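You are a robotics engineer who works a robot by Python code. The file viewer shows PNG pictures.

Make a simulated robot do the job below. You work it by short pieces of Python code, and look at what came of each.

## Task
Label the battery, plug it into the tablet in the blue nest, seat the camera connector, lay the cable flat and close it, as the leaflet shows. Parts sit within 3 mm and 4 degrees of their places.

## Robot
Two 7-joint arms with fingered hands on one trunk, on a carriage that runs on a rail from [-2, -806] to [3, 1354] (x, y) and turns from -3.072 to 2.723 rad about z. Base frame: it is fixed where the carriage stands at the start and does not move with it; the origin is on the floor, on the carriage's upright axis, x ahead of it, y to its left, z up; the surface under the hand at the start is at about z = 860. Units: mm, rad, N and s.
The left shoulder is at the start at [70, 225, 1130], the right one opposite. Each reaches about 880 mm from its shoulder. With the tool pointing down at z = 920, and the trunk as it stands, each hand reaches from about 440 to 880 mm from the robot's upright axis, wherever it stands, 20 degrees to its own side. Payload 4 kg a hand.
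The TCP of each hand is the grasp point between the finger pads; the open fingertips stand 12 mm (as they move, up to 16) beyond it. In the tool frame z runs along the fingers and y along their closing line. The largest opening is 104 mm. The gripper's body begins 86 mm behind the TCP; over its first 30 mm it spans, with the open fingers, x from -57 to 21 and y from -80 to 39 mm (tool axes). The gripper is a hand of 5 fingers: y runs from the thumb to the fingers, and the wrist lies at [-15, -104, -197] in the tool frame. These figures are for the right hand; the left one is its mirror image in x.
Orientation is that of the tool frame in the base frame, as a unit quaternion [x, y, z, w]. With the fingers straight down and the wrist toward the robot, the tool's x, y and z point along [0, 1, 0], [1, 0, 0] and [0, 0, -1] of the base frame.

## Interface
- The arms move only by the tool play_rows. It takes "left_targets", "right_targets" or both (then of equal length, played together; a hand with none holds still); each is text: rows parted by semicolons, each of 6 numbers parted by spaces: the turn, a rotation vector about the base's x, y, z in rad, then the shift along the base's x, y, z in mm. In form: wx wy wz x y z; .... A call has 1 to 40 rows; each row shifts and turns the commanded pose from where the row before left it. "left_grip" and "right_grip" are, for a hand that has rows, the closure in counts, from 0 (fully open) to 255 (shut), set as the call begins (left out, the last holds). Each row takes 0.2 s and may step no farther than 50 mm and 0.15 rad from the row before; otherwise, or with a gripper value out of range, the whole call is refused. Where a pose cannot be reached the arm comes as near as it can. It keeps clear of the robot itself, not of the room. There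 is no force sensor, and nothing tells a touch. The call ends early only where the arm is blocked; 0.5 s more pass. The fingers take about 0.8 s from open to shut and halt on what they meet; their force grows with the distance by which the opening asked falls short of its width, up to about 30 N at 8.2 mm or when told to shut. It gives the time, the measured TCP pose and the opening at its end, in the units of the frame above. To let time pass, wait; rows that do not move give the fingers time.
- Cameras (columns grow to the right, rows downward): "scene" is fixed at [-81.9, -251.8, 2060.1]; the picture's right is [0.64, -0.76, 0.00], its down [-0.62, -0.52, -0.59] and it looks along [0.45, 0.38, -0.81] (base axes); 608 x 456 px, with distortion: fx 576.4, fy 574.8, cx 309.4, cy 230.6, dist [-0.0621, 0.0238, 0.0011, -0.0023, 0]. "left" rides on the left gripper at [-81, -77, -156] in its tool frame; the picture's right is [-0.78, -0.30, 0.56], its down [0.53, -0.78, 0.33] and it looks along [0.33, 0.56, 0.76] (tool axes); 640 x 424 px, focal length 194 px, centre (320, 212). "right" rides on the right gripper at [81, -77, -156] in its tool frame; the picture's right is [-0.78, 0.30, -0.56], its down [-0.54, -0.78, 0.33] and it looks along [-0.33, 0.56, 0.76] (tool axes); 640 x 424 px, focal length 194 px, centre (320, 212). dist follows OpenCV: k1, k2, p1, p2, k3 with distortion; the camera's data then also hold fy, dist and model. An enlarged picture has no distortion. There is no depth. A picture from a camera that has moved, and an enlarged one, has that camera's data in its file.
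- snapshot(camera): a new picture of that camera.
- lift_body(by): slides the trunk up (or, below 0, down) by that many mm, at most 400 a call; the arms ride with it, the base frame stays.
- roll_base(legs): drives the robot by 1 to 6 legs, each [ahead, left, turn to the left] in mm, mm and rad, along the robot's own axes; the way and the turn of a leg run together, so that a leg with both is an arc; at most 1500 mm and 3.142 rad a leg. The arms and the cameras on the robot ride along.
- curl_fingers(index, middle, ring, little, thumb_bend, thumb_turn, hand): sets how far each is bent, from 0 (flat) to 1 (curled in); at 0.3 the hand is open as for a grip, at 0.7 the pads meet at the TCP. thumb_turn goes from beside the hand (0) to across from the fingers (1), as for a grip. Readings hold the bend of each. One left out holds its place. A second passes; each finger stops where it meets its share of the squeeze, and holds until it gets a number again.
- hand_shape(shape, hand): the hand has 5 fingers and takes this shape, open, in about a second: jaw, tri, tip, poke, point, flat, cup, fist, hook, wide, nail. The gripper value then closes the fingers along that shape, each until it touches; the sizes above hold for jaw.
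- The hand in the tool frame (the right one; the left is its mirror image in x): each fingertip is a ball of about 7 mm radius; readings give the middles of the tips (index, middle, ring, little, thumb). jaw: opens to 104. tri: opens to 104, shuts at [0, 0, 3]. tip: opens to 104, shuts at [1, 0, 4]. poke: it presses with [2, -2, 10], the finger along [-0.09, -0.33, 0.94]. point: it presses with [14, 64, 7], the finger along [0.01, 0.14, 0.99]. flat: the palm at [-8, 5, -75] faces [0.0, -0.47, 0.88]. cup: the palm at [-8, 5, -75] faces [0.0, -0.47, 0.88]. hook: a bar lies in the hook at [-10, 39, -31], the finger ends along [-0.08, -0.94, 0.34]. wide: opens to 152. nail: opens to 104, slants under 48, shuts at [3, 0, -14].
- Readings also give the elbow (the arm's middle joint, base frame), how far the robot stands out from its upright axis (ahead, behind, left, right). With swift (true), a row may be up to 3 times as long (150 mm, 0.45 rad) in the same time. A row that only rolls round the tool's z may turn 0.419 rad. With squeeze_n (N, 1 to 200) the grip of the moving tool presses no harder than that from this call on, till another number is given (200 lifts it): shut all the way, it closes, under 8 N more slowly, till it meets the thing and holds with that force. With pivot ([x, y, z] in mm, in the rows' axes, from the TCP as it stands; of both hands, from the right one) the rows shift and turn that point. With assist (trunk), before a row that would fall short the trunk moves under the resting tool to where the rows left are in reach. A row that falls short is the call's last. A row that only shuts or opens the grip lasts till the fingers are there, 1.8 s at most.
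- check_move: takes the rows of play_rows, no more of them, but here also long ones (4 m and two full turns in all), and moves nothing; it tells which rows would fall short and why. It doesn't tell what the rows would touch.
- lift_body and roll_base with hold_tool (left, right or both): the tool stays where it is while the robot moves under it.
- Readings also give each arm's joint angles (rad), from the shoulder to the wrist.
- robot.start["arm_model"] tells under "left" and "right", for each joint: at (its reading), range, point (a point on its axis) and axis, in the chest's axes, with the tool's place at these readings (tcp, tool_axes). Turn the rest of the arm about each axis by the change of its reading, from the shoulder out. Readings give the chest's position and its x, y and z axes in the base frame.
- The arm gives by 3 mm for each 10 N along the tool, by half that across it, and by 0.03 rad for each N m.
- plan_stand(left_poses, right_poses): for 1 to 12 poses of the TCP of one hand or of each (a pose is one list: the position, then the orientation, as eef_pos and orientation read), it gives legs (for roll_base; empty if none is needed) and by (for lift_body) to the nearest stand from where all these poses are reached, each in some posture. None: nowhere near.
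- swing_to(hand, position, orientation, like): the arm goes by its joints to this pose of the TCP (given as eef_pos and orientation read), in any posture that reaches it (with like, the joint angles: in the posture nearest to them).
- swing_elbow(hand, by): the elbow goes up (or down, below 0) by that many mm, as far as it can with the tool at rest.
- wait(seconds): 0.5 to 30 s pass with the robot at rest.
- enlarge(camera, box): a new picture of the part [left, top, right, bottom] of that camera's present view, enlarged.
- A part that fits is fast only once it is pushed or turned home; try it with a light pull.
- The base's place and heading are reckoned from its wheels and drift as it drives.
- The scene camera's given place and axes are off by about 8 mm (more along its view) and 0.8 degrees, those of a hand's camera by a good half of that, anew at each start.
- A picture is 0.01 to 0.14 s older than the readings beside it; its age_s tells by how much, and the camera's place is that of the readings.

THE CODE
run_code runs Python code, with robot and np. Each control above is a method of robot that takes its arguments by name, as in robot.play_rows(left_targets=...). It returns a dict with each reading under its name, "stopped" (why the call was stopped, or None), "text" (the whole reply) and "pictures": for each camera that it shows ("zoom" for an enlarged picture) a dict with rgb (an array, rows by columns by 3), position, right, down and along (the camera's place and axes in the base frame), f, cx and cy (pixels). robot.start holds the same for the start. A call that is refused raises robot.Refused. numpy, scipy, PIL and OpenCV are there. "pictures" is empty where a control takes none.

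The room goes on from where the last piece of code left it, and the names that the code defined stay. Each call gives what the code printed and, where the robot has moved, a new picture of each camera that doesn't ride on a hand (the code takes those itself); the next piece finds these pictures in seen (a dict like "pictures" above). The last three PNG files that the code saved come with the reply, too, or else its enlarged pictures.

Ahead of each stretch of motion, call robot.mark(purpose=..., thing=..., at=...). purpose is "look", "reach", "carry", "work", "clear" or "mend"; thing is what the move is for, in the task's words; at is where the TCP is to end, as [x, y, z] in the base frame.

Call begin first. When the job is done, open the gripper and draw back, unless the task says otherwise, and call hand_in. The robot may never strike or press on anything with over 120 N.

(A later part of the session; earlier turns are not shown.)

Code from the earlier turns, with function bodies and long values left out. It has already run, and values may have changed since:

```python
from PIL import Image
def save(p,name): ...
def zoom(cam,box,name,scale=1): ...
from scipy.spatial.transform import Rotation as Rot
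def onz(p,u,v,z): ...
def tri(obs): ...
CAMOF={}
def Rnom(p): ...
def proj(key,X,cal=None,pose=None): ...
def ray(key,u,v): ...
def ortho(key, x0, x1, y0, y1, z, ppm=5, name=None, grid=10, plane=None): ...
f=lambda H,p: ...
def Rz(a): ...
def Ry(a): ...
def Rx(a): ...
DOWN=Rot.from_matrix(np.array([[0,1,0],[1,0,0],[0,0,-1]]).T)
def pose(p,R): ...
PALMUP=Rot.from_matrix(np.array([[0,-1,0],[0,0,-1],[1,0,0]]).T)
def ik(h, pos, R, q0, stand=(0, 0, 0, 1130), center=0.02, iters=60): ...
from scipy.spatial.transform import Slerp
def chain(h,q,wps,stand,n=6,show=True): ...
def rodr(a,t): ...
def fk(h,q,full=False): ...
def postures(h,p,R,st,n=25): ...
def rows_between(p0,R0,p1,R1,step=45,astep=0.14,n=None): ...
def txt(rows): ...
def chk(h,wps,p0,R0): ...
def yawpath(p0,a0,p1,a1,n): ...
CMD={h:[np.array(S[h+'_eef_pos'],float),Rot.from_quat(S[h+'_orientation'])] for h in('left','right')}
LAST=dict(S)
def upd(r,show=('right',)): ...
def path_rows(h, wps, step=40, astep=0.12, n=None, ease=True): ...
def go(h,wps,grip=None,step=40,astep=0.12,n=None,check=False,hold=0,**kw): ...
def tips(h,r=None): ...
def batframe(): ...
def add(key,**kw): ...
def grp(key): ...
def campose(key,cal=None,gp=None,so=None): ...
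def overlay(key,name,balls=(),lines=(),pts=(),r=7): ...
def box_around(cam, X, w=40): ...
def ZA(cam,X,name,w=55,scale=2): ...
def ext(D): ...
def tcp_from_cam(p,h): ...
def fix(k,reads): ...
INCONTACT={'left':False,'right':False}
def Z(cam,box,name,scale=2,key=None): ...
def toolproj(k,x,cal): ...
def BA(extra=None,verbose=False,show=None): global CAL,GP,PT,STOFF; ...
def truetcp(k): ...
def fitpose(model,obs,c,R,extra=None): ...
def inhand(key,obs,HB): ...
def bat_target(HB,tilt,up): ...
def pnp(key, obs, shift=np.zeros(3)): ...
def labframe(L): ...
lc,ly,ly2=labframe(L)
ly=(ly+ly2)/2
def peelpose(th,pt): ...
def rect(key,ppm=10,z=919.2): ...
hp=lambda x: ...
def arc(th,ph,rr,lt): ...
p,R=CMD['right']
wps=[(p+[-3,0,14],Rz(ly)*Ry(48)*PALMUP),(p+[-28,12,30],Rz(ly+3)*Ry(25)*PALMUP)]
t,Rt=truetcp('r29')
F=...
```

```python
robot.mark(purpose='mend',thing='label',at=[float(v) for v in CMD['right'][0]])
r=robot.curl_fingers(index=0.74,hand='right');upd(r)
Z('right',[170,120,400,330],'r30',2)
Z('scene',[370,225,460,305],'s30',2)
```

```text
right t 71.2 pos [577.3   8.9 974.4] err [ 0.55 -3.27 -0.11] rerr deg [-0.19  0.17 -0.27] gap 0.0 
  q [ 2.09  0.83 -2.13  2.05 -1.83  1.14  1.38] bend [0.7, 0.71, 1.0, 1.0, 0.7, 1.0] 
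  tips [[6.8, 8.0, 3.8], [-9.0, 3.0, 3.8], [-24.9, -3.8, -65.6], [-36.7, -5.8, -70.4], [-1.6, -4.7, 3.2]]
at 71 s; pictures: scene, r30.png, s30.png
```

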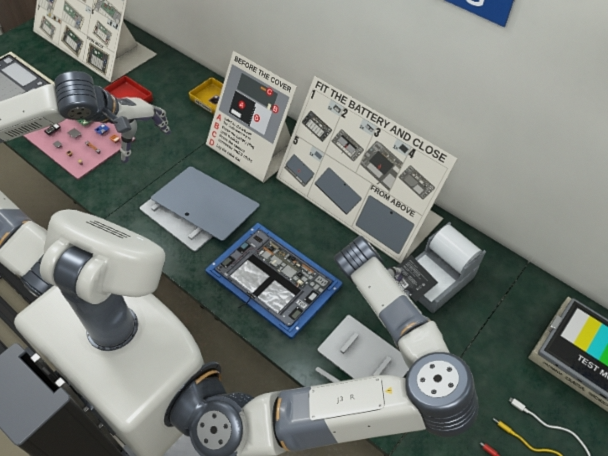

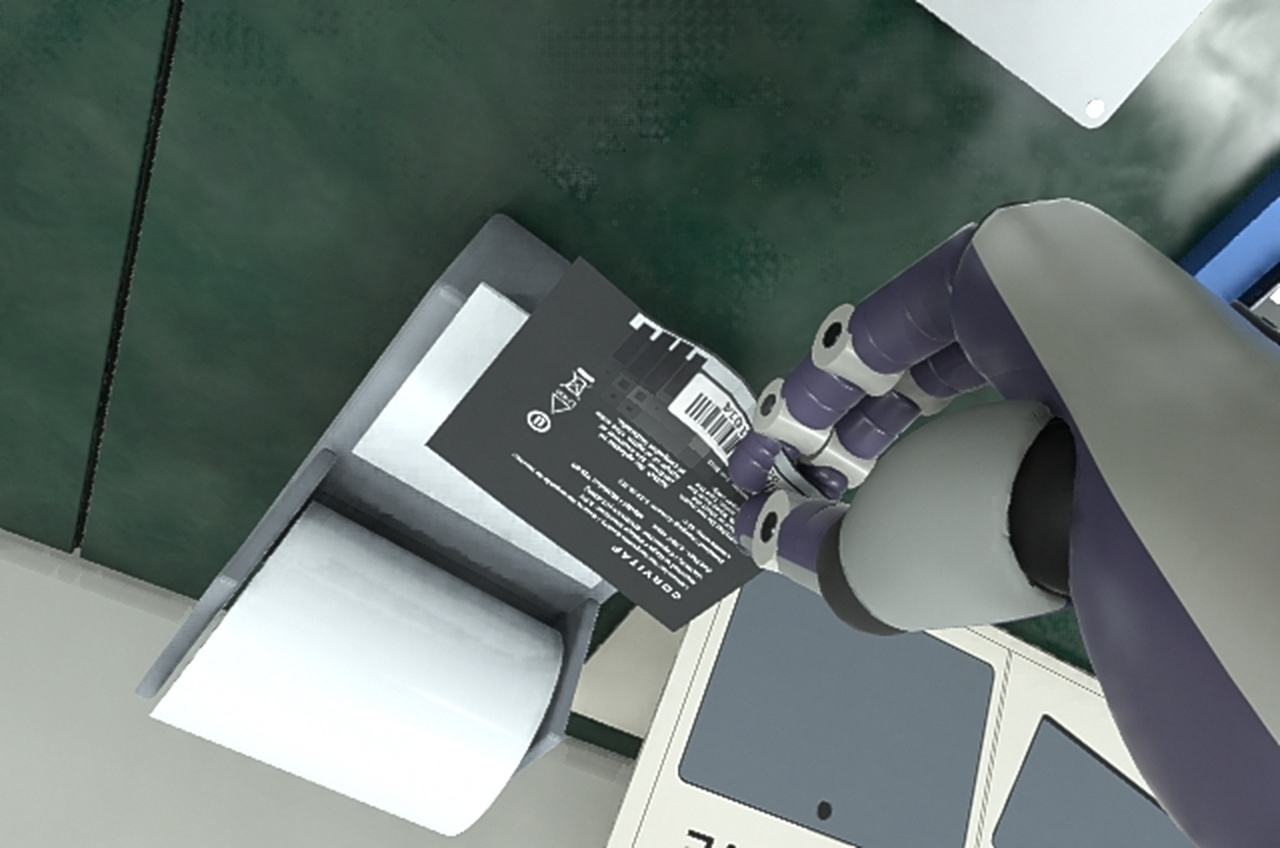

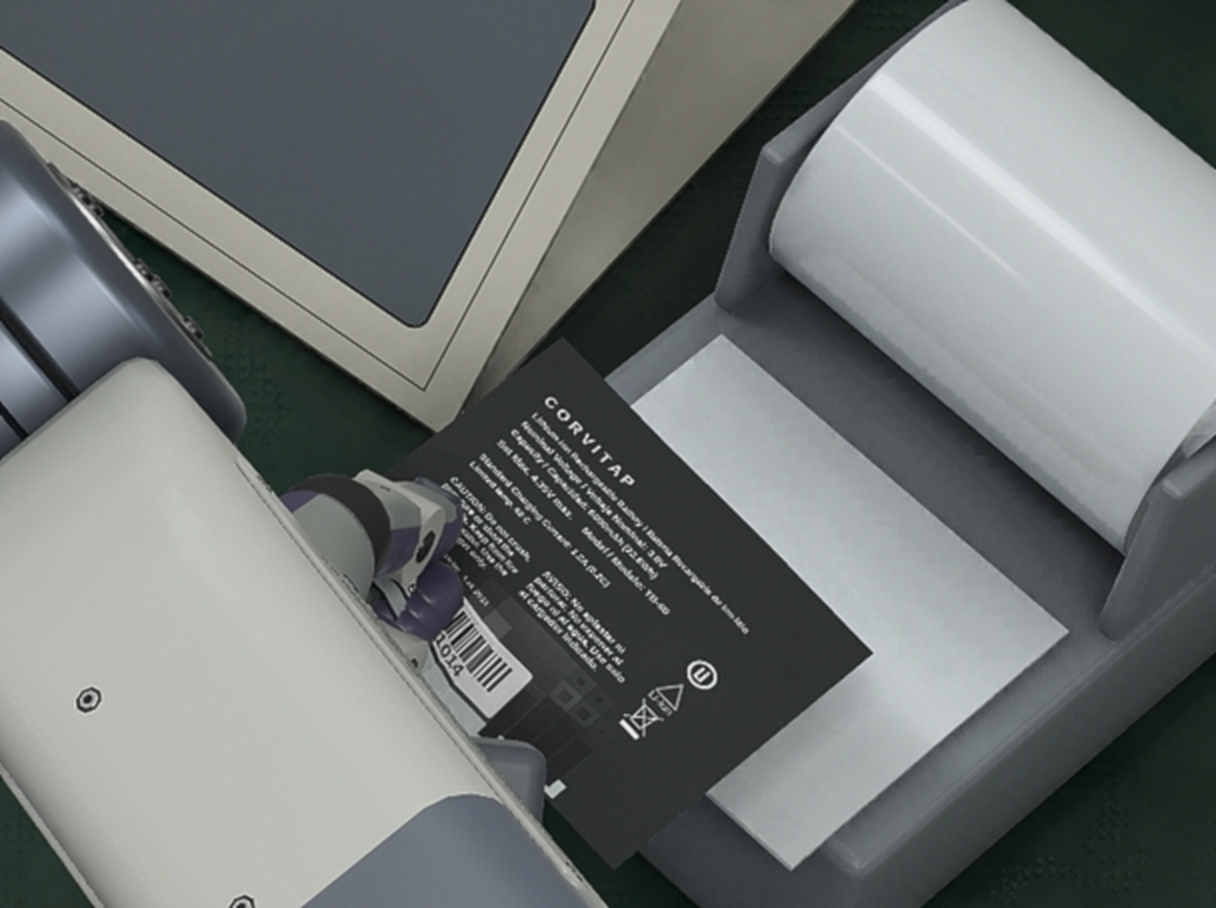

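```python
pnp('r30',dict(nlinNR=(483,282),nlinFR=(353,454),trL=(1094,107)))
t,Rt=truetcp('r30');print(t-CMD['right'][0])
F={'FL':((673,631),(563,336)),'FR':((426,443),(874,654)),'Li':((539,421),(702,675)),'NR':((580,255),(620,870)),'bcFR':((668,410),(533,679)),'bcNR':((700,373),(490,717)),'C':((677,596),(550,401)),'P':((615,549),(628,480)),'stripR':((638,314),(556,798)),'litio':((513,455),(746,633))}
for n,(a,b) in F.items():
    x,e=tri([('r30',*a),('s30',*b)]);print(n,x,e,'tool',Rt.inv().apply(x-t))
ZA('right',tips('right')[0],'r30z',36)
```

```text
r30 pnp px [0.7 1.9 0.9] [0.53 0.03 0.12]
[ 1.05 -2.19 -0.05]
FL [645.34  15.81 966.05] [0.3 0.3] tool [-13.49 -20.82  63.65]
FR [630.56 -70.13 952.85] [0.18 0.18] tool [73.57 -6.73 64.9 ]
Li [599.97 -47.89 959.92] [0.1 0.1] tool [54.96  0.94 32.1 ]
NR [556.24 -58.37 953.46] [0.42 0.42] tool [70.35 24.85 -3.32]
bcFR [573.64 -24.15 966.66] [0.14 0.14] tool [34.38  7.18  3.12]
bcNR [568.72 -19.9  953.67] [0.06 0.06] tool [30.72 21.21  3.82]
C [629.63   8.84 967.3 ] [0.23 0.23] tool [ -4.77 -15.61  49.73]
P [626.04 -12.92 964.1 ] [0.33 0.33] tool [ 17.25 -12.23  50.12]
stripR [559.44 -40.83 957.97] [0.04 0.04] tool [52.57 20.25 -4.19]
litio [613.22 -49.35 960.85] [0.02 0.02] tool [54.91 -5.61 43.76]
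at 71 s; pictures: r30z.png
```

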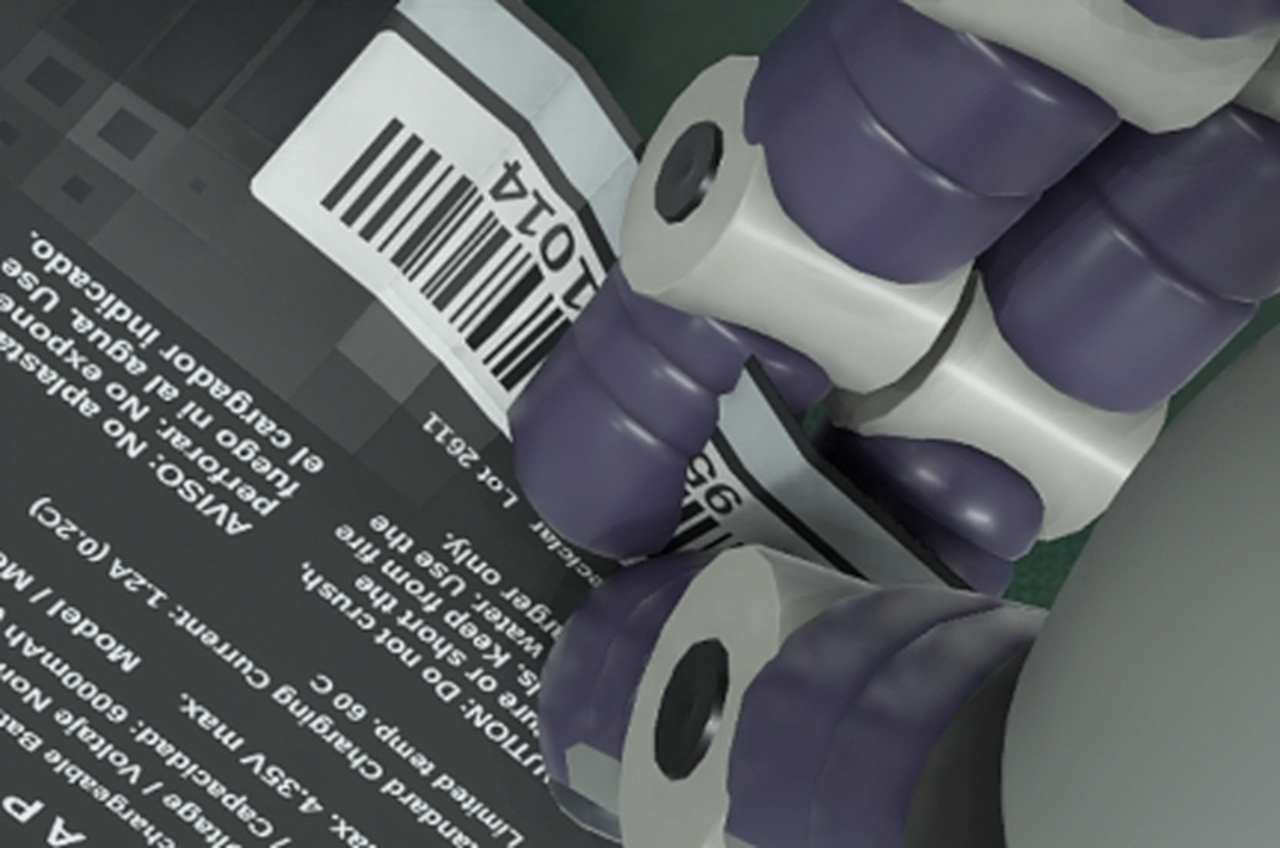

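```python
TB={n:onz('s17_t',*uv,877.9) for n,uv in dict(FL=(434,268),NL=(254,441),FR=(816,551),NR=(637,736),bi1=(607,476),bi2=(563,443)).items()};print(TB)
LM={'FL':[38.5,44,0],'FR':[38.5,-44,0],'NR':[-38.5,-44,0],'NL':[-38.5,44,0]}
Rl0=Rz(ly)
for n,uv in dict(Li=(708,503),C=(570,283),P=(641,344),litio=(747,465)).items():
    x=Rl0.inv().apply(onz('s17',*uv,919.3)-lc);LM[n]=[x[0],x[1],0]
LM={k:np.array(v,float) for k,v in LM.items()};print(LM)
def kabsch(A,B):
    ca,cb=A.mean(0),B.mean(0);R,_=Rot.align_vectors(B-cb,A-ca);print('fit res',np.linalg.norm(R.apply(A-ca)+cb-B,axis=1).round(1));return cb-R.apply(ca),R
ns=['FL','FR','Li','C','P','litio']
cl,Rlab=kabsch(np.array([LM[n] for n in ns]),np.array([tri([('r30',*F[n][0]),('s30',*F[n][1])])[0] for n in ns]))
HL=(Rt.inv().apply(cl-t),Rt.inv()*Rlab);print(cl,Rlab.as_euler('ZYX',degrees=True))
FAR=np.array([449.4,291.9,878.1])
def lab_target(HL,pitch,up):
    R=Rz(-0.1)*Ry(pitch);c=FAR+[0,0,up]-R.apply([38.5,0,0]);Rt=R*HL[1].inv();return c-Rt.apply(HL[0]),Rt
pr,Rr=lab_target(HL,15,25);print(pr,(Rr*PALMUP.inv()).as_euler('ZYX',degrees=True))
OFF=np.array([0.5,-1.8,1.0])
wr=[([490,150,975],Slerp([0,1],Rot.concatenate([CMD['right'][1],Rr]))(0.5)),(pr-OFF,Rr)]
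go('right',wr,check=True)
st=(0,241,0.005,1130)
q,wo=chain('right',LAST['right_joint angles'],[tuple(CMD['right'])]+wr,st)
for yaw in (-100,-120,-135):
    RL=Rz(yaw)*DOWN;wl=[([445,430,1020],Rz(yaw*.55)*DOWN),([443,292,940],RL),([443,292,886],RL),([466,196,900],RL),([502,232,890],RL)]
    print(yaw);go('left',wl,check=True);q,wo=chain('left',LAST['left_joint angles'],[tuple(CMD['left'])]+wl,st)
```

```text
{'FL': array([452.83, 335.87, 877.9 ]), 'NL': array([371.43, 334.39, 877.9 ]), 'FR': array([452.11, 180.1 , 877.9 ]), 'NR': array([371.16, 179.96, 877.9 ]), 'bi1': array([431.26, 244.91, 877.9 ]), 'bi2': array([431.35, 262.78, 877.9 ])}
{'FL': array([38.5, 44. ,  0. ]), 'FR': array([ 38.5, -44. ,   0. ]), 'NR': array([-38.5, -44. ,   0. ]), 'NL': array([-38.5,  44. ,   0. ]), 'Li': array([  6.17, -25.8 ,   0.  ]), 'C': array([26.12, 34.97,  0.  ]), 'P': array([26.3 , 12.85,  0.  ]), 'litio': array([ 20.55, -24.92,   0.  ])}
fit res [1.7 1.7 1.2 0.6 0.7 2.4]
[598.75 -21.66 965.69] [-8.51  8.35  8.6 ]
[386.95 320.63 920.59] [-0.99 32.05 -9.57]
11 rows: every row is in reach
right fingertips at the last pose, as now bent (base frame): [[386.0, 313.0, 913.0], [387.0, 329.0, 914.0], [331.0, 347.0, 956.0], [328.0, 359.0, 958.0], [391.0, 323.0, 923.0]]
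   [490 150 975] q [ 1.92  0.51 -1.82  2.18 -1.79  1.45  1.69] err 0.0 marg 0.33 elbow [ 361. -132. 1229.] wr [ 367.  181. 1159.]
   [386.45 322.43 919.59] q [ 1.88 -0.13 -1.83  1.98 -1.67  1.46  2.01] err 0.0 marg 0.27 elbow [ 390.   83. 1228.] wr [ 273.  357. 1109.]
-100
21 rows: left hand would fall short: row 18, 19 (row 18: joint 1, 2 at its end (1 is at the shoulder); short by 52.0 mm and 0.0 rad; another posture of the arm reaches the last pose; with assist the robot looks for a place from which the rows are in reach)
left fingertips at the last pose, as now bent (base frame): [[487.0, 175.0, 887.0], [504.0, 171.0, 886.0], [520.0, 167.0, 890.0], [535.0, 167.0, 909.0], [513.0, 289.0, 888.0]]
   [ 445  430 1020] q [-0.59  2.1   0.71  2.17  2.04 -0.73 -0.13] err 0.0 marg 0.35 elbow [ 181.  754. 1273.] wr [ 397.  524. 1217.]
   [443 292 940] q [-1.13  2.5   1.03  1.91  2.38 -0.75 -0.94] err 0.0 marg 0.03 elbow [ 328.  656. 1243.] wr [ 476.  392. 1137.]
   [443 292 886] q [-1.15  2.56  0.9   1.9   2.42 -0.61 -1.04] err 9.9 marg 0.00 elbow [ 340.  641. 1238.] wr [ 476.  392. 1089.]
   [466 196 900] q [-1.15  2.57  1.07  1.76  2.34 -0.63 -0.85] err 172.8 marg 0.00 elbow [ 341.  638. 1241.] wr [ 513.  384. 1149.]
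   [502 232 890] q [-1.15  2.57  1.    1.65  2.49 -0.69 -1.06] err 156.7 marg 0.00 elbow [ 341.  639. 1240.] wr [ 543.  410. 1141.]
-120
24 rows: left hand would fall short: row 19, 20, 21, 22 (row 19: joint 1, 2 at its end (1 is at the shoulder); short by 33.0 mm and 0.035 rad; another posture of the arm reaches the last pose; with assist the robot looks for a place from which the rows are in reach)
left fingertips at the last pose, as now bent (base frame): [[469.0, 183.0, 887.0], [483.0, 174.0, 886.0], [497.0, 165.0, 890.0], [511.0, 160.0, 909.0], [532.0, 282.0, 888.0]]
   [ 445  430 1020] q [-0.66  2.1   0.76  2.1   2.21 -0.79 -0.44] err 0.0 marg 0.42 elbow [ 191.  754. 1266.] wr [ 416.  532. 1217.]
   [443 292 940] q [-1.15  2.57  1.05  1.77  2.54 -0.97 -1.34] err 17.3 marg 0.00 elbow [ 341.  638. 1241.] wr [ 510.  384. 1143.]
   [443 292 886] q [-1.15  2.57  0.93  1.77  2.57 -0.85 -1.45] err 62.6 marg 0.00 elbow [ 341.  639. 1239.] wr [ 514.  403. 1108.]
   [466 196 900] q [-1.15  2.57  1.08  1.63  2.54 -0.86 -1.3 ] err 219.8 marg 0.00 elbow [ 341.  638. 1241.] wr [ 545.  402. 1166.]
   [502 232 890] q [-1.15  2.57  1.02  1.52  2.62 -0.94 -1.45] err 209.7 marg 0.00 elbow [ 341.  639. 1240.] wr [ 573.  432. 1160.]
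-135
26 rows: left hand would fall short: row 19, 20, 21, 22, 23, 24 (row 19: joint 1, 2 at its end (1 is at the shoulder); short by 6.0 mm and 0.052 rad; another posture of the arm reaches the last pose; with assist the robot looks for a place from which the rows are in reach)
left fingertips at the last pose, as now bent (base frame): [[458.0, 194.0, 887.0], [469.0, 181.0, 886.0], [480.0, 168.0, 890.0], [493.0, 160.0, 909.0], [545.0, 272.0, 888.0]]
   [ 445  430 1020] q [-0.71  2.11  0.8   2.04  2.32 -0.85 -0.65] err 0.0 marg 0.44 elbow [ 199.  752. 1263.] wr [ 431.  535. 1217.]
   [443 292 940] q [-1.15  2.57  1.08  1.68  2.58 -1.15 -1.57] err 67.8 marg 0.00 elbow [ 341.  638. 1241.] wr [ 533.  394. 1160.]
   [443 292 886] q [-1.15  2.57  0.96  1.68  2.6  -1.03 -1.66] err 108.4 marg 0.00 elbow [ 341.  639. 1239.] wr [ 535.  411. 1125.]
   [466 196 900] q [-1.15  2.57  1.09  1.55  2.59 -1.04 -1.54] err 259.4 marg 0.00 elbow [ 341.  638. 1242.] wr [ 563.  416. 1179.]
   [502 232 890] q [-1.15  2.57  1.03  1.44  2.64 -1.11 -1.67] err 251.7 marg 0.00 elbow [ 341.  638. 1240.] wr [ 590.  447. 1175.]
at 71 s; pictures: scene
```

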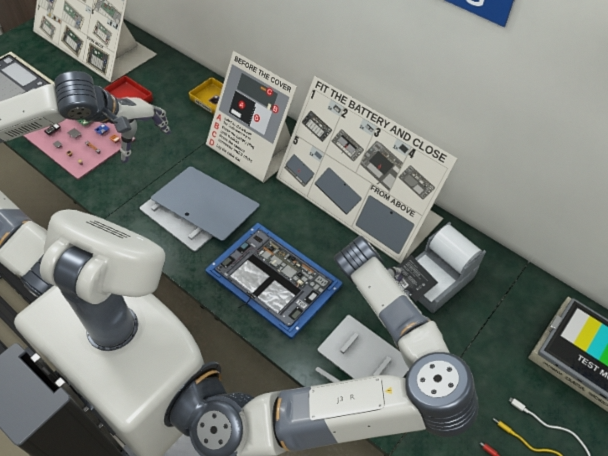

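```python
for yaw in (-115,-130):
  RL=Rz(yaw)*DOWN;print(yaw)
  for o in postures('left',[465,350,990],RL,st,n=30):
    print(o)
    if o[0][0]>0.5 and o[2][2]>1100:
        q,wo=chain('left',o[0],[([465,350,990],RL),([443,292,886],RL),([466,196,900],RL),([502,232,890],RL),([385,320,890],RL),([310,245,920],Rz(-90)*DOWN)],st,n=3,show=False);print('    ',np.array(wo),q)
```

```text
-115
(array([ 2.05,  0.7 , -2.05,  1.73, -0.6 ,  1.13,  1.83]), np.float64(0.5123576649978809), array([ 313.  ,  673.54, 1246.14]))
     [83.43  0.  ] [ 1.28  0.67 -1.32  2.38 -1.75  1.14  3.  ]
(array([ 1.27,  0.67, -0.98,  1.73,  1.94, -1.63, -0.92]), np.float64(0.3740021962623281), array([ 336.16,  664.84, 1058.08]))
(array([ 1.17,  0.6 , -0.82,  1.73, -1.29,  1.74,  2.26]), np.float64(0.26755210064973345), array([ 338.82,  647.62, 1028.61]))
(array([-1.07,  2.45,  1.05,  1.73,  2.57, -1.12, -1.34]), np.float64(0.08386969886040307), array([ 311.97,  670.81, 1252.94]))
(array([-0.97,  2.5 ,  0.91,  1.73, -0.45,  1.07,  1.71]), np.float64(0.06269124958898642), array([ 307.81,  657.6 , 1279.48]))
-130
(array([ 1.57,  0.68, -1.4 ,  1.64, -0.94,  1.55,  1.87]), np.float64(0.4539949440964086), array([ 344.74,  666.09, 1133.84]))
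     [85.37  0.  ] [ 1.31  0.67 -1.36  2.38 -1.74  1.11  3.  ]
(array([ 1.37,  0.63, -1.11,  1.64,  2.05, -1.71, -1.17]), np.float64(0.2988257520136901), array([ 349.81,  652.53, 1080.77]))
(array([-1.11,  2.52,  1.09,  1.64,  2.6 , -1.29, -1.56]), np.float64(0.03792261916570516), array([ 329.48,  651.04, 1248.25]))
at 71 s; pictures: none, as the robot has not moved
```

```python
RL=Rz(-125)*DOWN
qL,e,m,el,wr_=ik('left',[465,350,990],RL,[1.9,0.7,-1.85,1.7,2.35,-1.3,-1.3],st);print(qL,e,m,el)
q,wo=chain('left',qL,[([465,350,990],RL),([443,292,886],RL),([466,196,900],RL),([502,232,890],RL),([385,320,890],RL),([310,245,920],Rz(-90)*DOWN)],st,n=3)
q0=np.array(LAST['left_joint angles'])
for s in np.linspace(0,1,9):
    p,Rm,pts,_=fk('left',q0+(qL-q0)*s,True);print(round(s,2),(p+[0,241,1130]).round(),(pts[3]+[0,241,1130]).round(),(pts[5]+[0,241,1130]).round(),Rm[:,2])
```

```text
[ 1.62  0.71 -1.47  1.67  2.23 -1.47 -1.22] 8.188315001577402e-13 0.5365135392368872 [ 337.94  674.63 1145.38]
   [443 292 886] q [ 1.37  0.61 -1.45  1.73  1.99 -1.31 -1.15] err 0.0 marg 0.69 elbow [ 353.  646. 1075.] wr [ 515.  369. 1083.]
   [466 196 900] q [ 1.37  0.32 -1.39  1.51  1.93 -1.34 -1.06] err 0.0 marg 0.67 elbow [ 392.  557. 1069.] wr [ 538.  273. 1097.]
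   [502 232 890] q [ 1.35  0.36 -1.36  1.4   1.94 -1.41 -1.2 ] err 0.0 marg 0.60 elbow [ 387.  568. 1063.] wr [ 574.  309. 1087.]
   [385 320 890] q [ 1.28  0.75 -1.35  1.98  1.93 -1.32 -1.04] err 0.0 marg 0.54 elbow [ 320.  685. 1059.] wr [ 457.  397. 1087.]
   [310 245 920] q [ 1.35  0.68 -1.4   2.38  1.4  -1.07  0.12] err 0.0 marg 0.13 elbow [ 338.  667. 1073.] wr [ 325.  349. 1117.]
0.0 [ 400.  585. 1138.] [  58.  791. 1232.] [ 295.  600. 1335.] [ 0. -0. -1.]
0.12 [ 401.  596. 1108.] [  66.  802. 1183.] [ 315.  645. 1309.] [-0.07 -0.08 -0.99]
0.25 [ 409.  588. 1078.] [  88.  806. 1139.] [ 344.  669. 1276.] [-0.13 -0.14 -0.98]
0.38 [ 422.  561. 1051.] [ 123.  801. 1104.] [ 381.  670. 1242.] [-0.16 -0.17 -0.97]
0.5 [ 436.  522. 1031.] [ 167.  789. 1082.] [ 424.  649. 1215.] [-0.18 -0.17 -0.97]
0.62 [ 448.  475. 1016.] [ 216.  769. 1076.] [ 465.  607. 1196.] [-0.17 -0.14 -0.98]
0.75 [ 457.  426. 1006.] [ 264.  742. 1085.] [ 499.  550. 1187.] [-0.13 -0.1  -0.99]
0.88 [462. 382. 998.] [ 307.  710. 1109.] [ 524.  487. 1185.] [-0.07 -0.06 -1.  ]
1.0 [466. 348. 990.] [ 340.  673. 1145.] [ 538.  424. 1187.] [-0.  0. -1.]
at 71 s; pictures: none, as the robot has not moved
```

```python
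robot.mark(purpose='reach',thing='label',at=[465,350,985])
upd(robot.hand_shape(shape='poke',hand='left'),('left',))
r=robot.swing_to(hand='left',position=[465,350,985],orientation=[float(v) for v in RL.as_quat()],like=[float(v) for v in qL])
CMD['left']=[np.array([465,350,985.]),RL];upd(r,('left','right'))
p=robot.snapshot(camera='left')['pictures']['left'];Image.fromarray(p['rgb']).resize((1280,848),Image.LANCZOS).save('a.png')
go('right',wr,check=True,step=35)
```

```text
left t 72.8 pos [ 397.9  586.7 1136.9] err [ 0.93 -1.62 -0.3 ] rerr deg [-0.08  0.08  0.  ] gap 0.0 
  q [ 0.3   1.85  0.3   2.21  1.76 -1.37  0.71] bend [0.72, 0.9, 0.93, 0.92, 1.0, 0.88] 
  tips [[-2.4, -1.4, 2.1], [9.2, -2.8, -41.9], [24.8, -6.6, -50.8], [38.1, -7.4, -55.1], [-15.0, 2.0, -36.4]]
left t 76.1 pos [465.4 349.3 985. ] err [ 0.4 -0.7  0. ] rerr deg [-0.18 -0.18 -0.17] gap 0.0 
  q [ 1.54  0.71 -1.38  1.67  2.17 -1.5  -1.2 ] bend [0.71, 0.93, 0.95, 0.96, 1.0, 1.0] 
  tips [[-2.1, 0.6, 3.0], [8.8, -3.7, -47.2], [25.7, -7.6, -54.6], [36.5, -8.2, -60.8], [-5.0, -3.2, -41.1]]
right t 76.1 pos [577.1   9.1 974.6] err [ 0.35 -3.07  0.09] rerr deg [-0.07  0.28 -0.29] gap 0.0 
  q [ 2.09  0.83 -2.14  2.05 -1.83  1.14  1.38] bend [0.7, 0.71, 1.0, 1.0, 0.7, 1.0] 
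  tips [[6.8, 8.0, 3.8], [-9.0, 3.0, 3.8], [-24.9, -3.8, -65.6], [-36.7, -5.8, -70.4], [-1.6, -4.7, 3.2]]
12 rows: every row is in reach
right fingertips at the last pose, as now bent (base frame): [[386.0, 313.0, 913.0], [387.0, 329.0, 914.0], [331.0, 347.0, 956.0], [328.0, 359.0, 958.0], [391.0, 323.0, 923.0]]
at 76 s; pictures: scene, a.png
```

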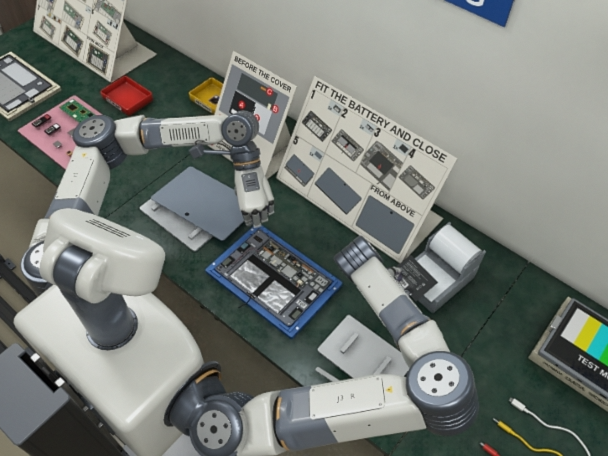

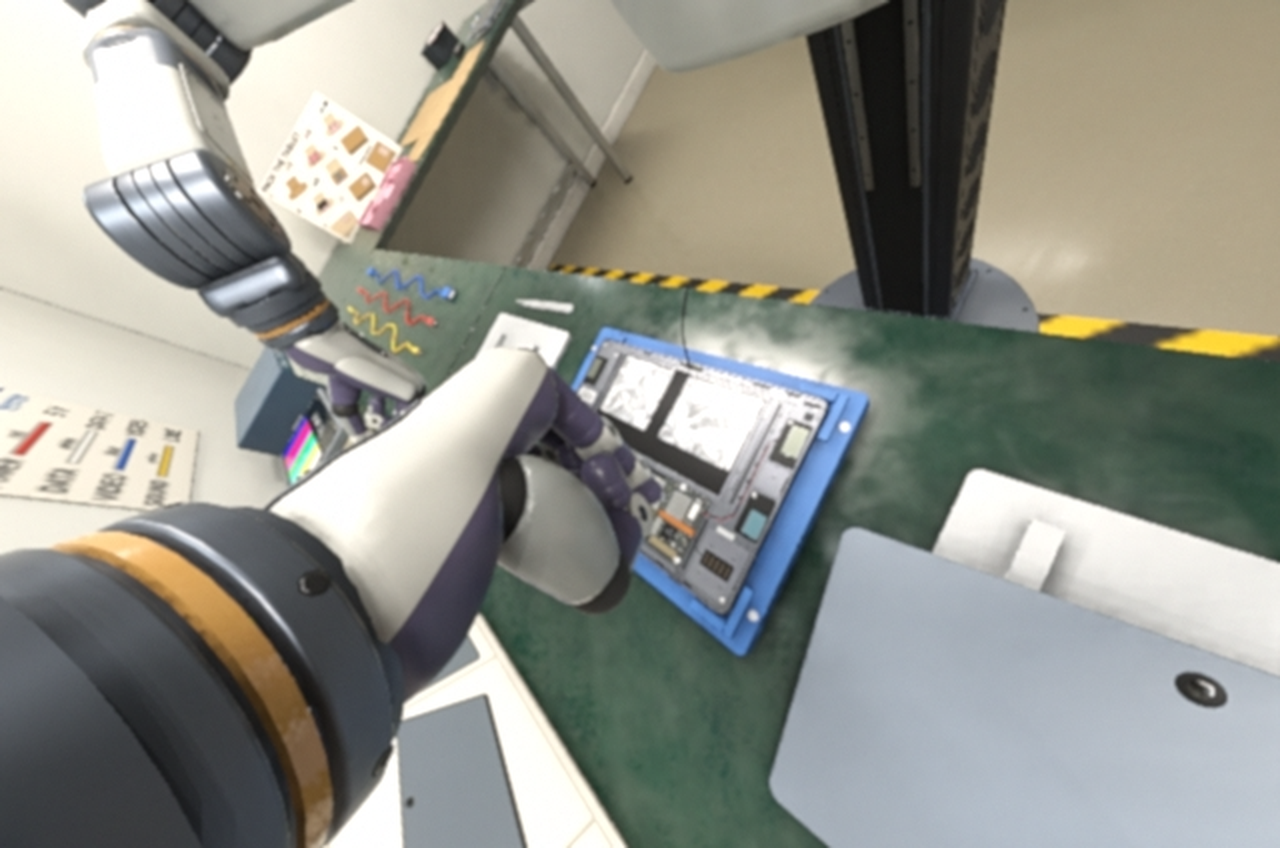

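```python
Z('left',[290,160,450,330],'l31_t',2)
Z('left',[375,220,640,424],'l31_cov',2)
robot.mark(purpose='carry',thing='label',at=[387,321,896])
r=go('right',wr,step=35)
Z('right',[170,120,400,330],'r32',2)
```

```text
right t 79.0 pos [384.2 321.4 920.9] err [-2.25 -1.03  1.31] rerr deg [ 0.14 -0.16 -0.05] gap 0.0 
  q [ 1.84 -0.12 -1.8   1.99 -1.7   1.5   2.02] bend [0.7, 0.71, 1.0, 1.0, 0.7, 1.0] 
  tips [[6.8, 8.0, 3.8], [-9.0, 3.0, 3.8], [-24.9, -3.8, -65.6], [-36.7, -5.8, -70.4], [-1.6, -4.7, 3.2]]
at 79 s; pictures: scene, l31_t.png, l31_cov.png, r32.png
```

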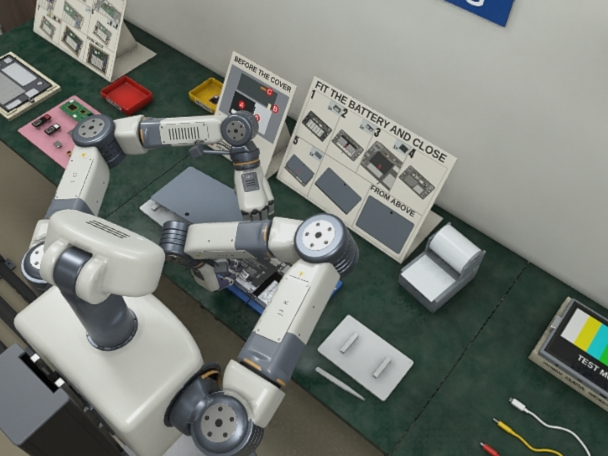

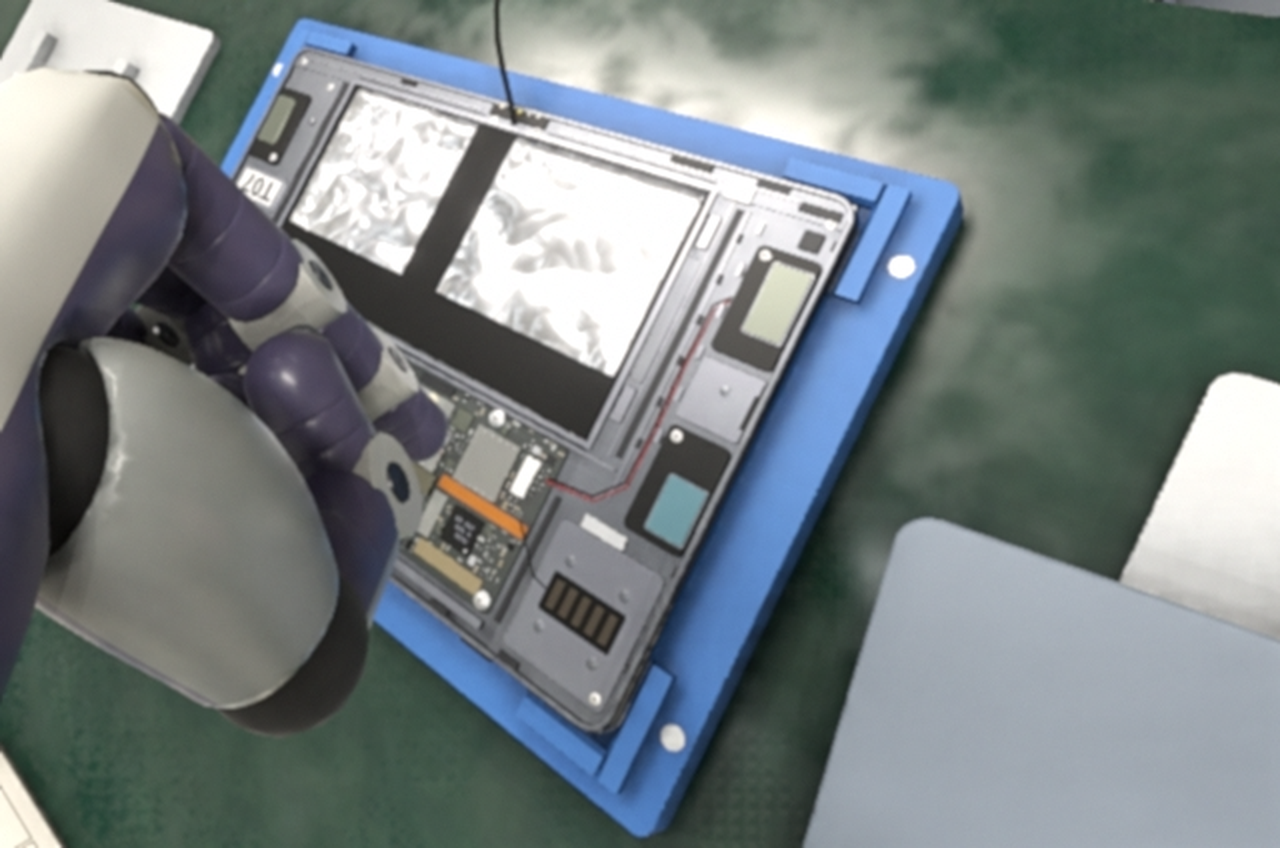

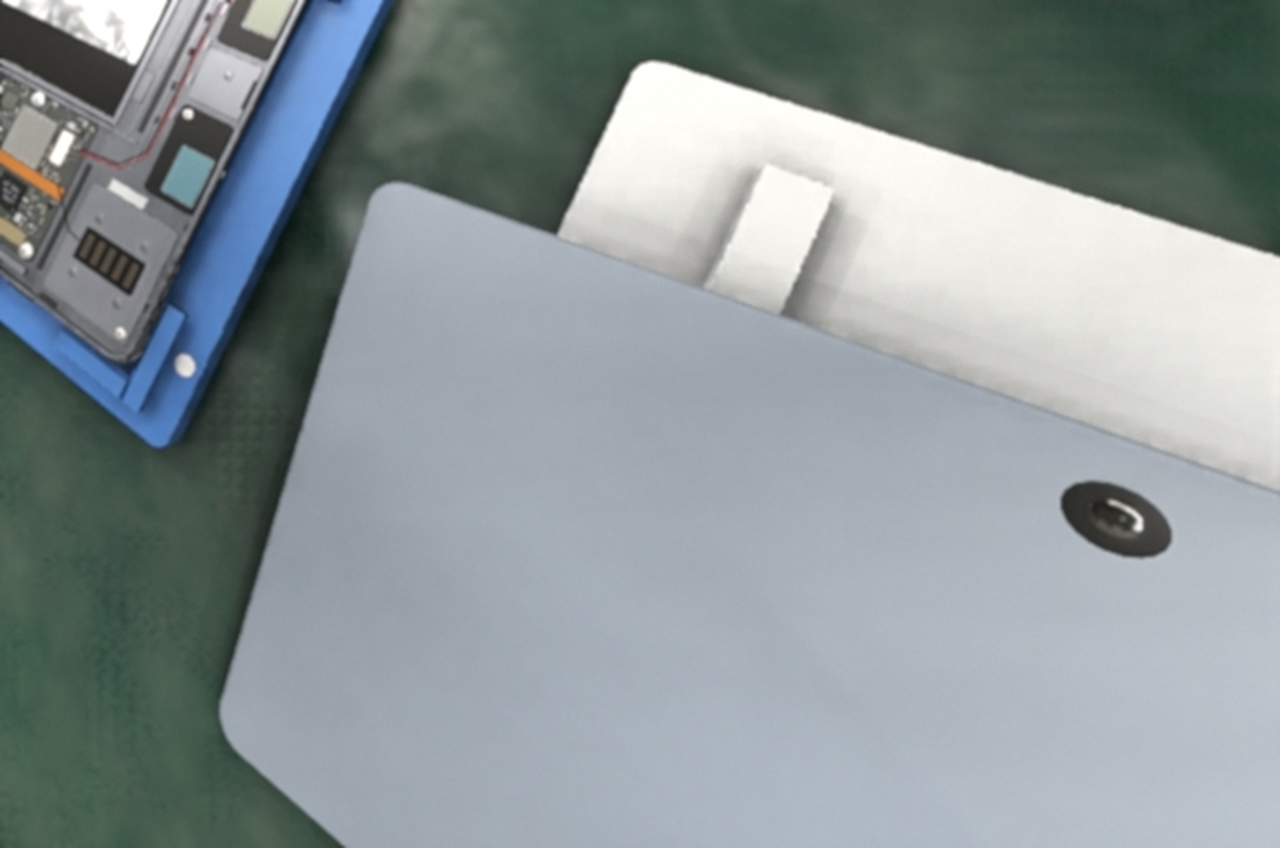

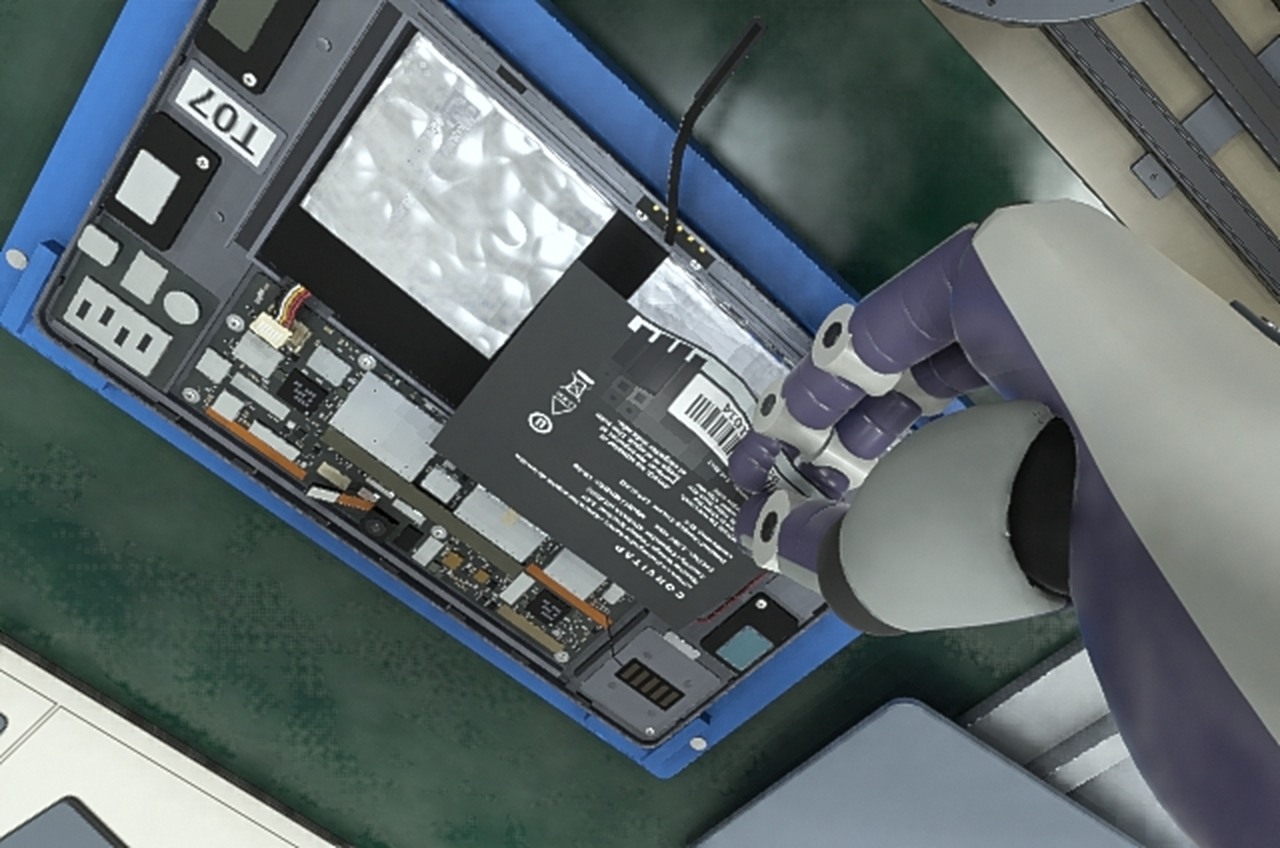

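```python
Z('left',[310,165,430,265],'l32',2)
Z('scene',[205,235,295,305],'s32',2)
ZA('right',[440,290,900],'r32z',70)
```

```text
at 79 s; pictures: l32.png, s32.png, r32z.png
```

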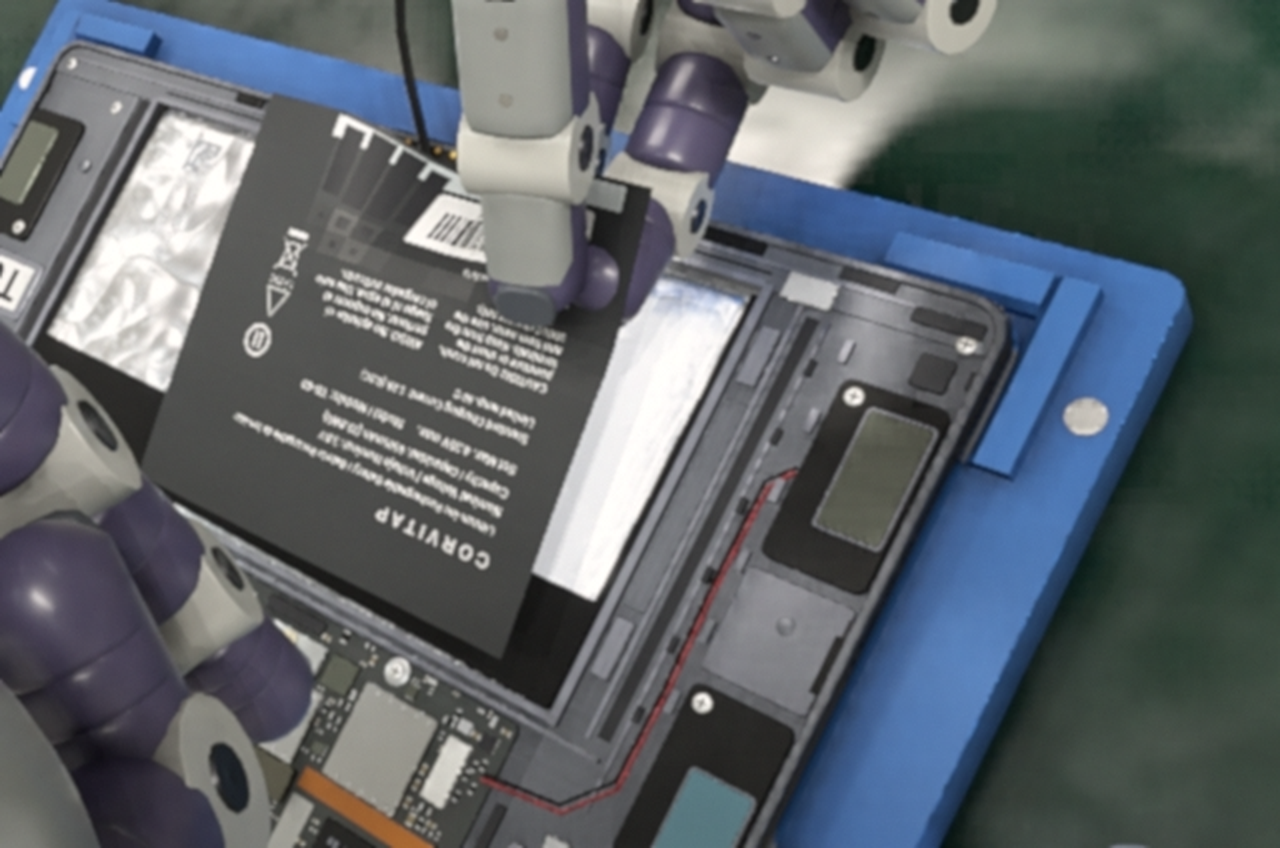

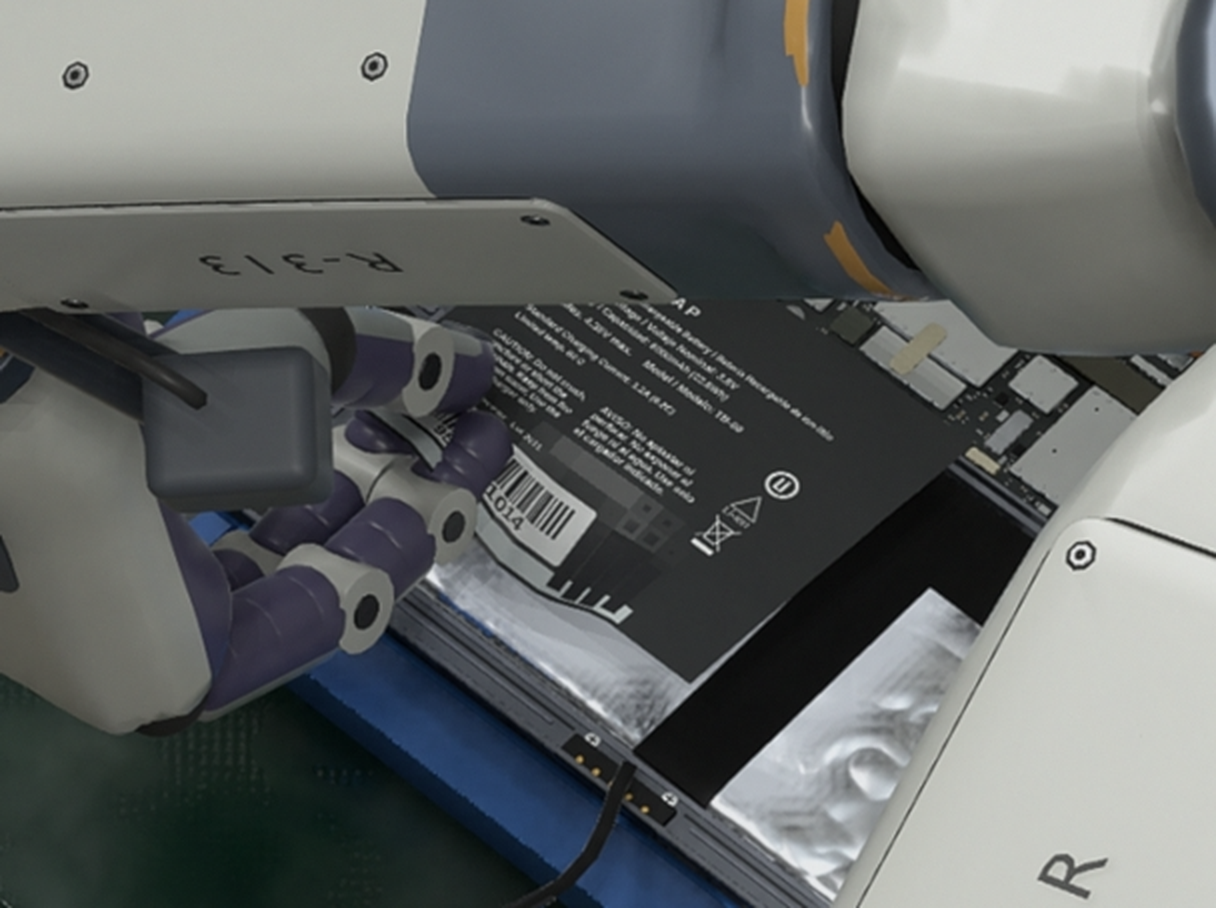

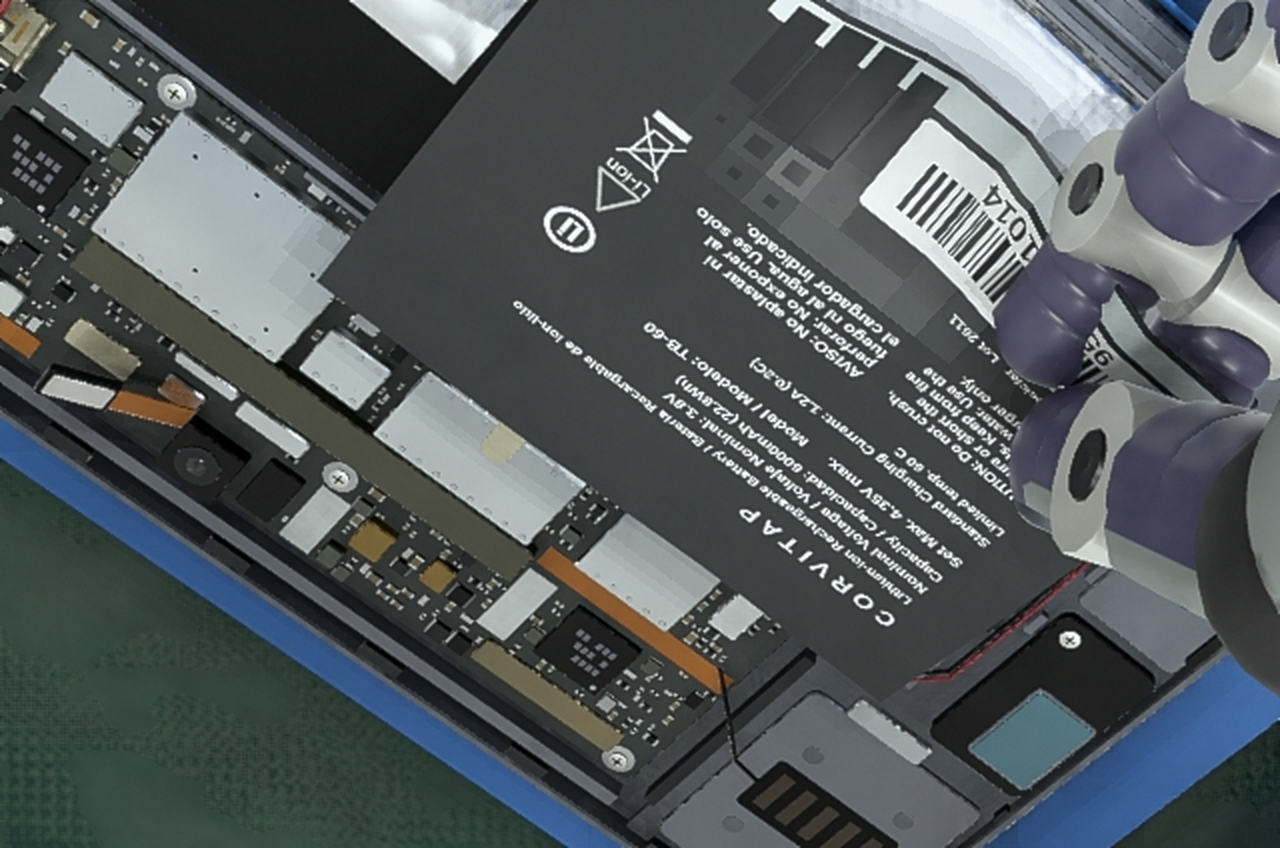

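```python
sc=dict(b5=(572,173),b4=(688,302),b1=(921,422),b2=(857,494),scNL=(160,376),scb=(680,757),b3=(733,466),b6=(522,311),scNR=(719,815),scFL=(478,92),sp1=(785,689),sp2=(845,624),sp3=(348,252))
SH=np.mean([onz('s17_t',*uv,PT[n][2])-PT[n] for n,uv in sc.items()],0);print(SH)
pnp('l31_t',dict(nNL=(902,266),nFL=(673,738),scFL=(595,699),b5=(482,600),b6=(498,417),sp3=(676,436),scNR=(304,62),scb=(330,87),sp1=(273,157),nNR=(277,69)),SH)
pnp('r32',dict(nFR=(16,259),sp1=(249,79),sp2=(202,162),b1=(191,395),b2=(235,323),b3=(367,362),b4=(439,533),b5=(562,657),sp3=(761,604),scFL=(650,732),nFL=(698,744)),SH)
print(grp('l32')==grp('l31_t'),grp('r32')==grp('r32z'))
pnp('l32',dict(nNL=(1086,417),scNL=(966,345),sp3=(702,702),b6=(396,670),scNR=(71,64),scb=(116,106),sp1=(18,227)),SH)
for k in ('l31_t','l32','r32'): print(k,truetcp(k)[0]-CMD[CAMOF[k]][0])
F={'FL':[('l32',500,659),('r32z',881,699)],'FR':[('l32',141,469),('r32z',316,279),('s32',979,436)],'NR':[('l32',273,94),('r32',581,257),('s32',691,684)],'Li':[('l32',257,339),('r32z',570,229),('s32',782,486)],
'C':[('l32',482,560),('r32z',883,616)],'P':[('l32',383,516),('r32z',749,519),('s32',693,311)],'litio':[('l32',236,418),('r32z',517,305),('s32',830,437)],'bcFR':[('l32',405,239),('r32z',861,201),('s32',597,513)],'bcNR':[('l32',441,194),('r32z',931,119),('s32',555,567)]}
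Q={}
for n,o in F.items():
    Q[n],e=tri(o);print(n,Q[n],e)
print('battery corners',[onz('l31_t',u,v,877.9) for u,v in ((586,438),(709,191))],onz('l32',549,707,877.9),onz('l32',757,294,877.9))
print('bat FL',tri([('l32',549,707),('s17_t',434,268)]))
```

```text
[-0.45  0.05 -0.  ]
l31_t pnp px [0.3 0.6 0.8 0.4 1.9 0.7 1.2 0.6 0.4 2.1] [ 0.66 -1.91 -0.59]
r32 pnp px [0.1 0.2 0.7 0.6 0.7 0.6 0.8 0.3 0.7 0.3 0.8] [-0.09 -0.49 -0.3 ]
False True
l32 pnp px [0.9 0.7 1.9 1.1 1.5 1.4 1.2] [ 0.73 -1.92 -0.46]
l31_t [ 0.56 -1.58 -1.02]
l32 [ 0.4  -1.66 -0.89]
r32 [-1.09 -1.52  0.73]
FL [447.98 336.79 902.9 ] [0.13 0.13]
FR [448.91 249.02 902.55] [0.99 0.49 1.42]
NR [372.56 247.89 915.93] [0.4  0.7  0.33]
Li [416.53 266.34 909.21] [0.09 0.19 0.16]
C [435.2  327.29 905.65] [0.03 0.03]
P [435.78 306.08 905.27] [0.04 0.31 0.3 ]
litio [431.23 268.01 906.15] [0.13 0.1  0.09]
bcFR [390.11 287.23 910.44] [0.11 0.19 0.24]
bcNR [378.99 287.   906.44] [0.23 0.23 0.25]
battery corners [array([451.72, 335.63, 877.9 ]), array([370.41, 335.94, 877.9 ])] [451.82 335.86 877.9 ] [371.7 336.2 877.9]
bat FL (array([452.21, 335.82, 878.27]), array([0.45, 0.45]))
at 79 s; pictures: none, as the robot has not moved
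```

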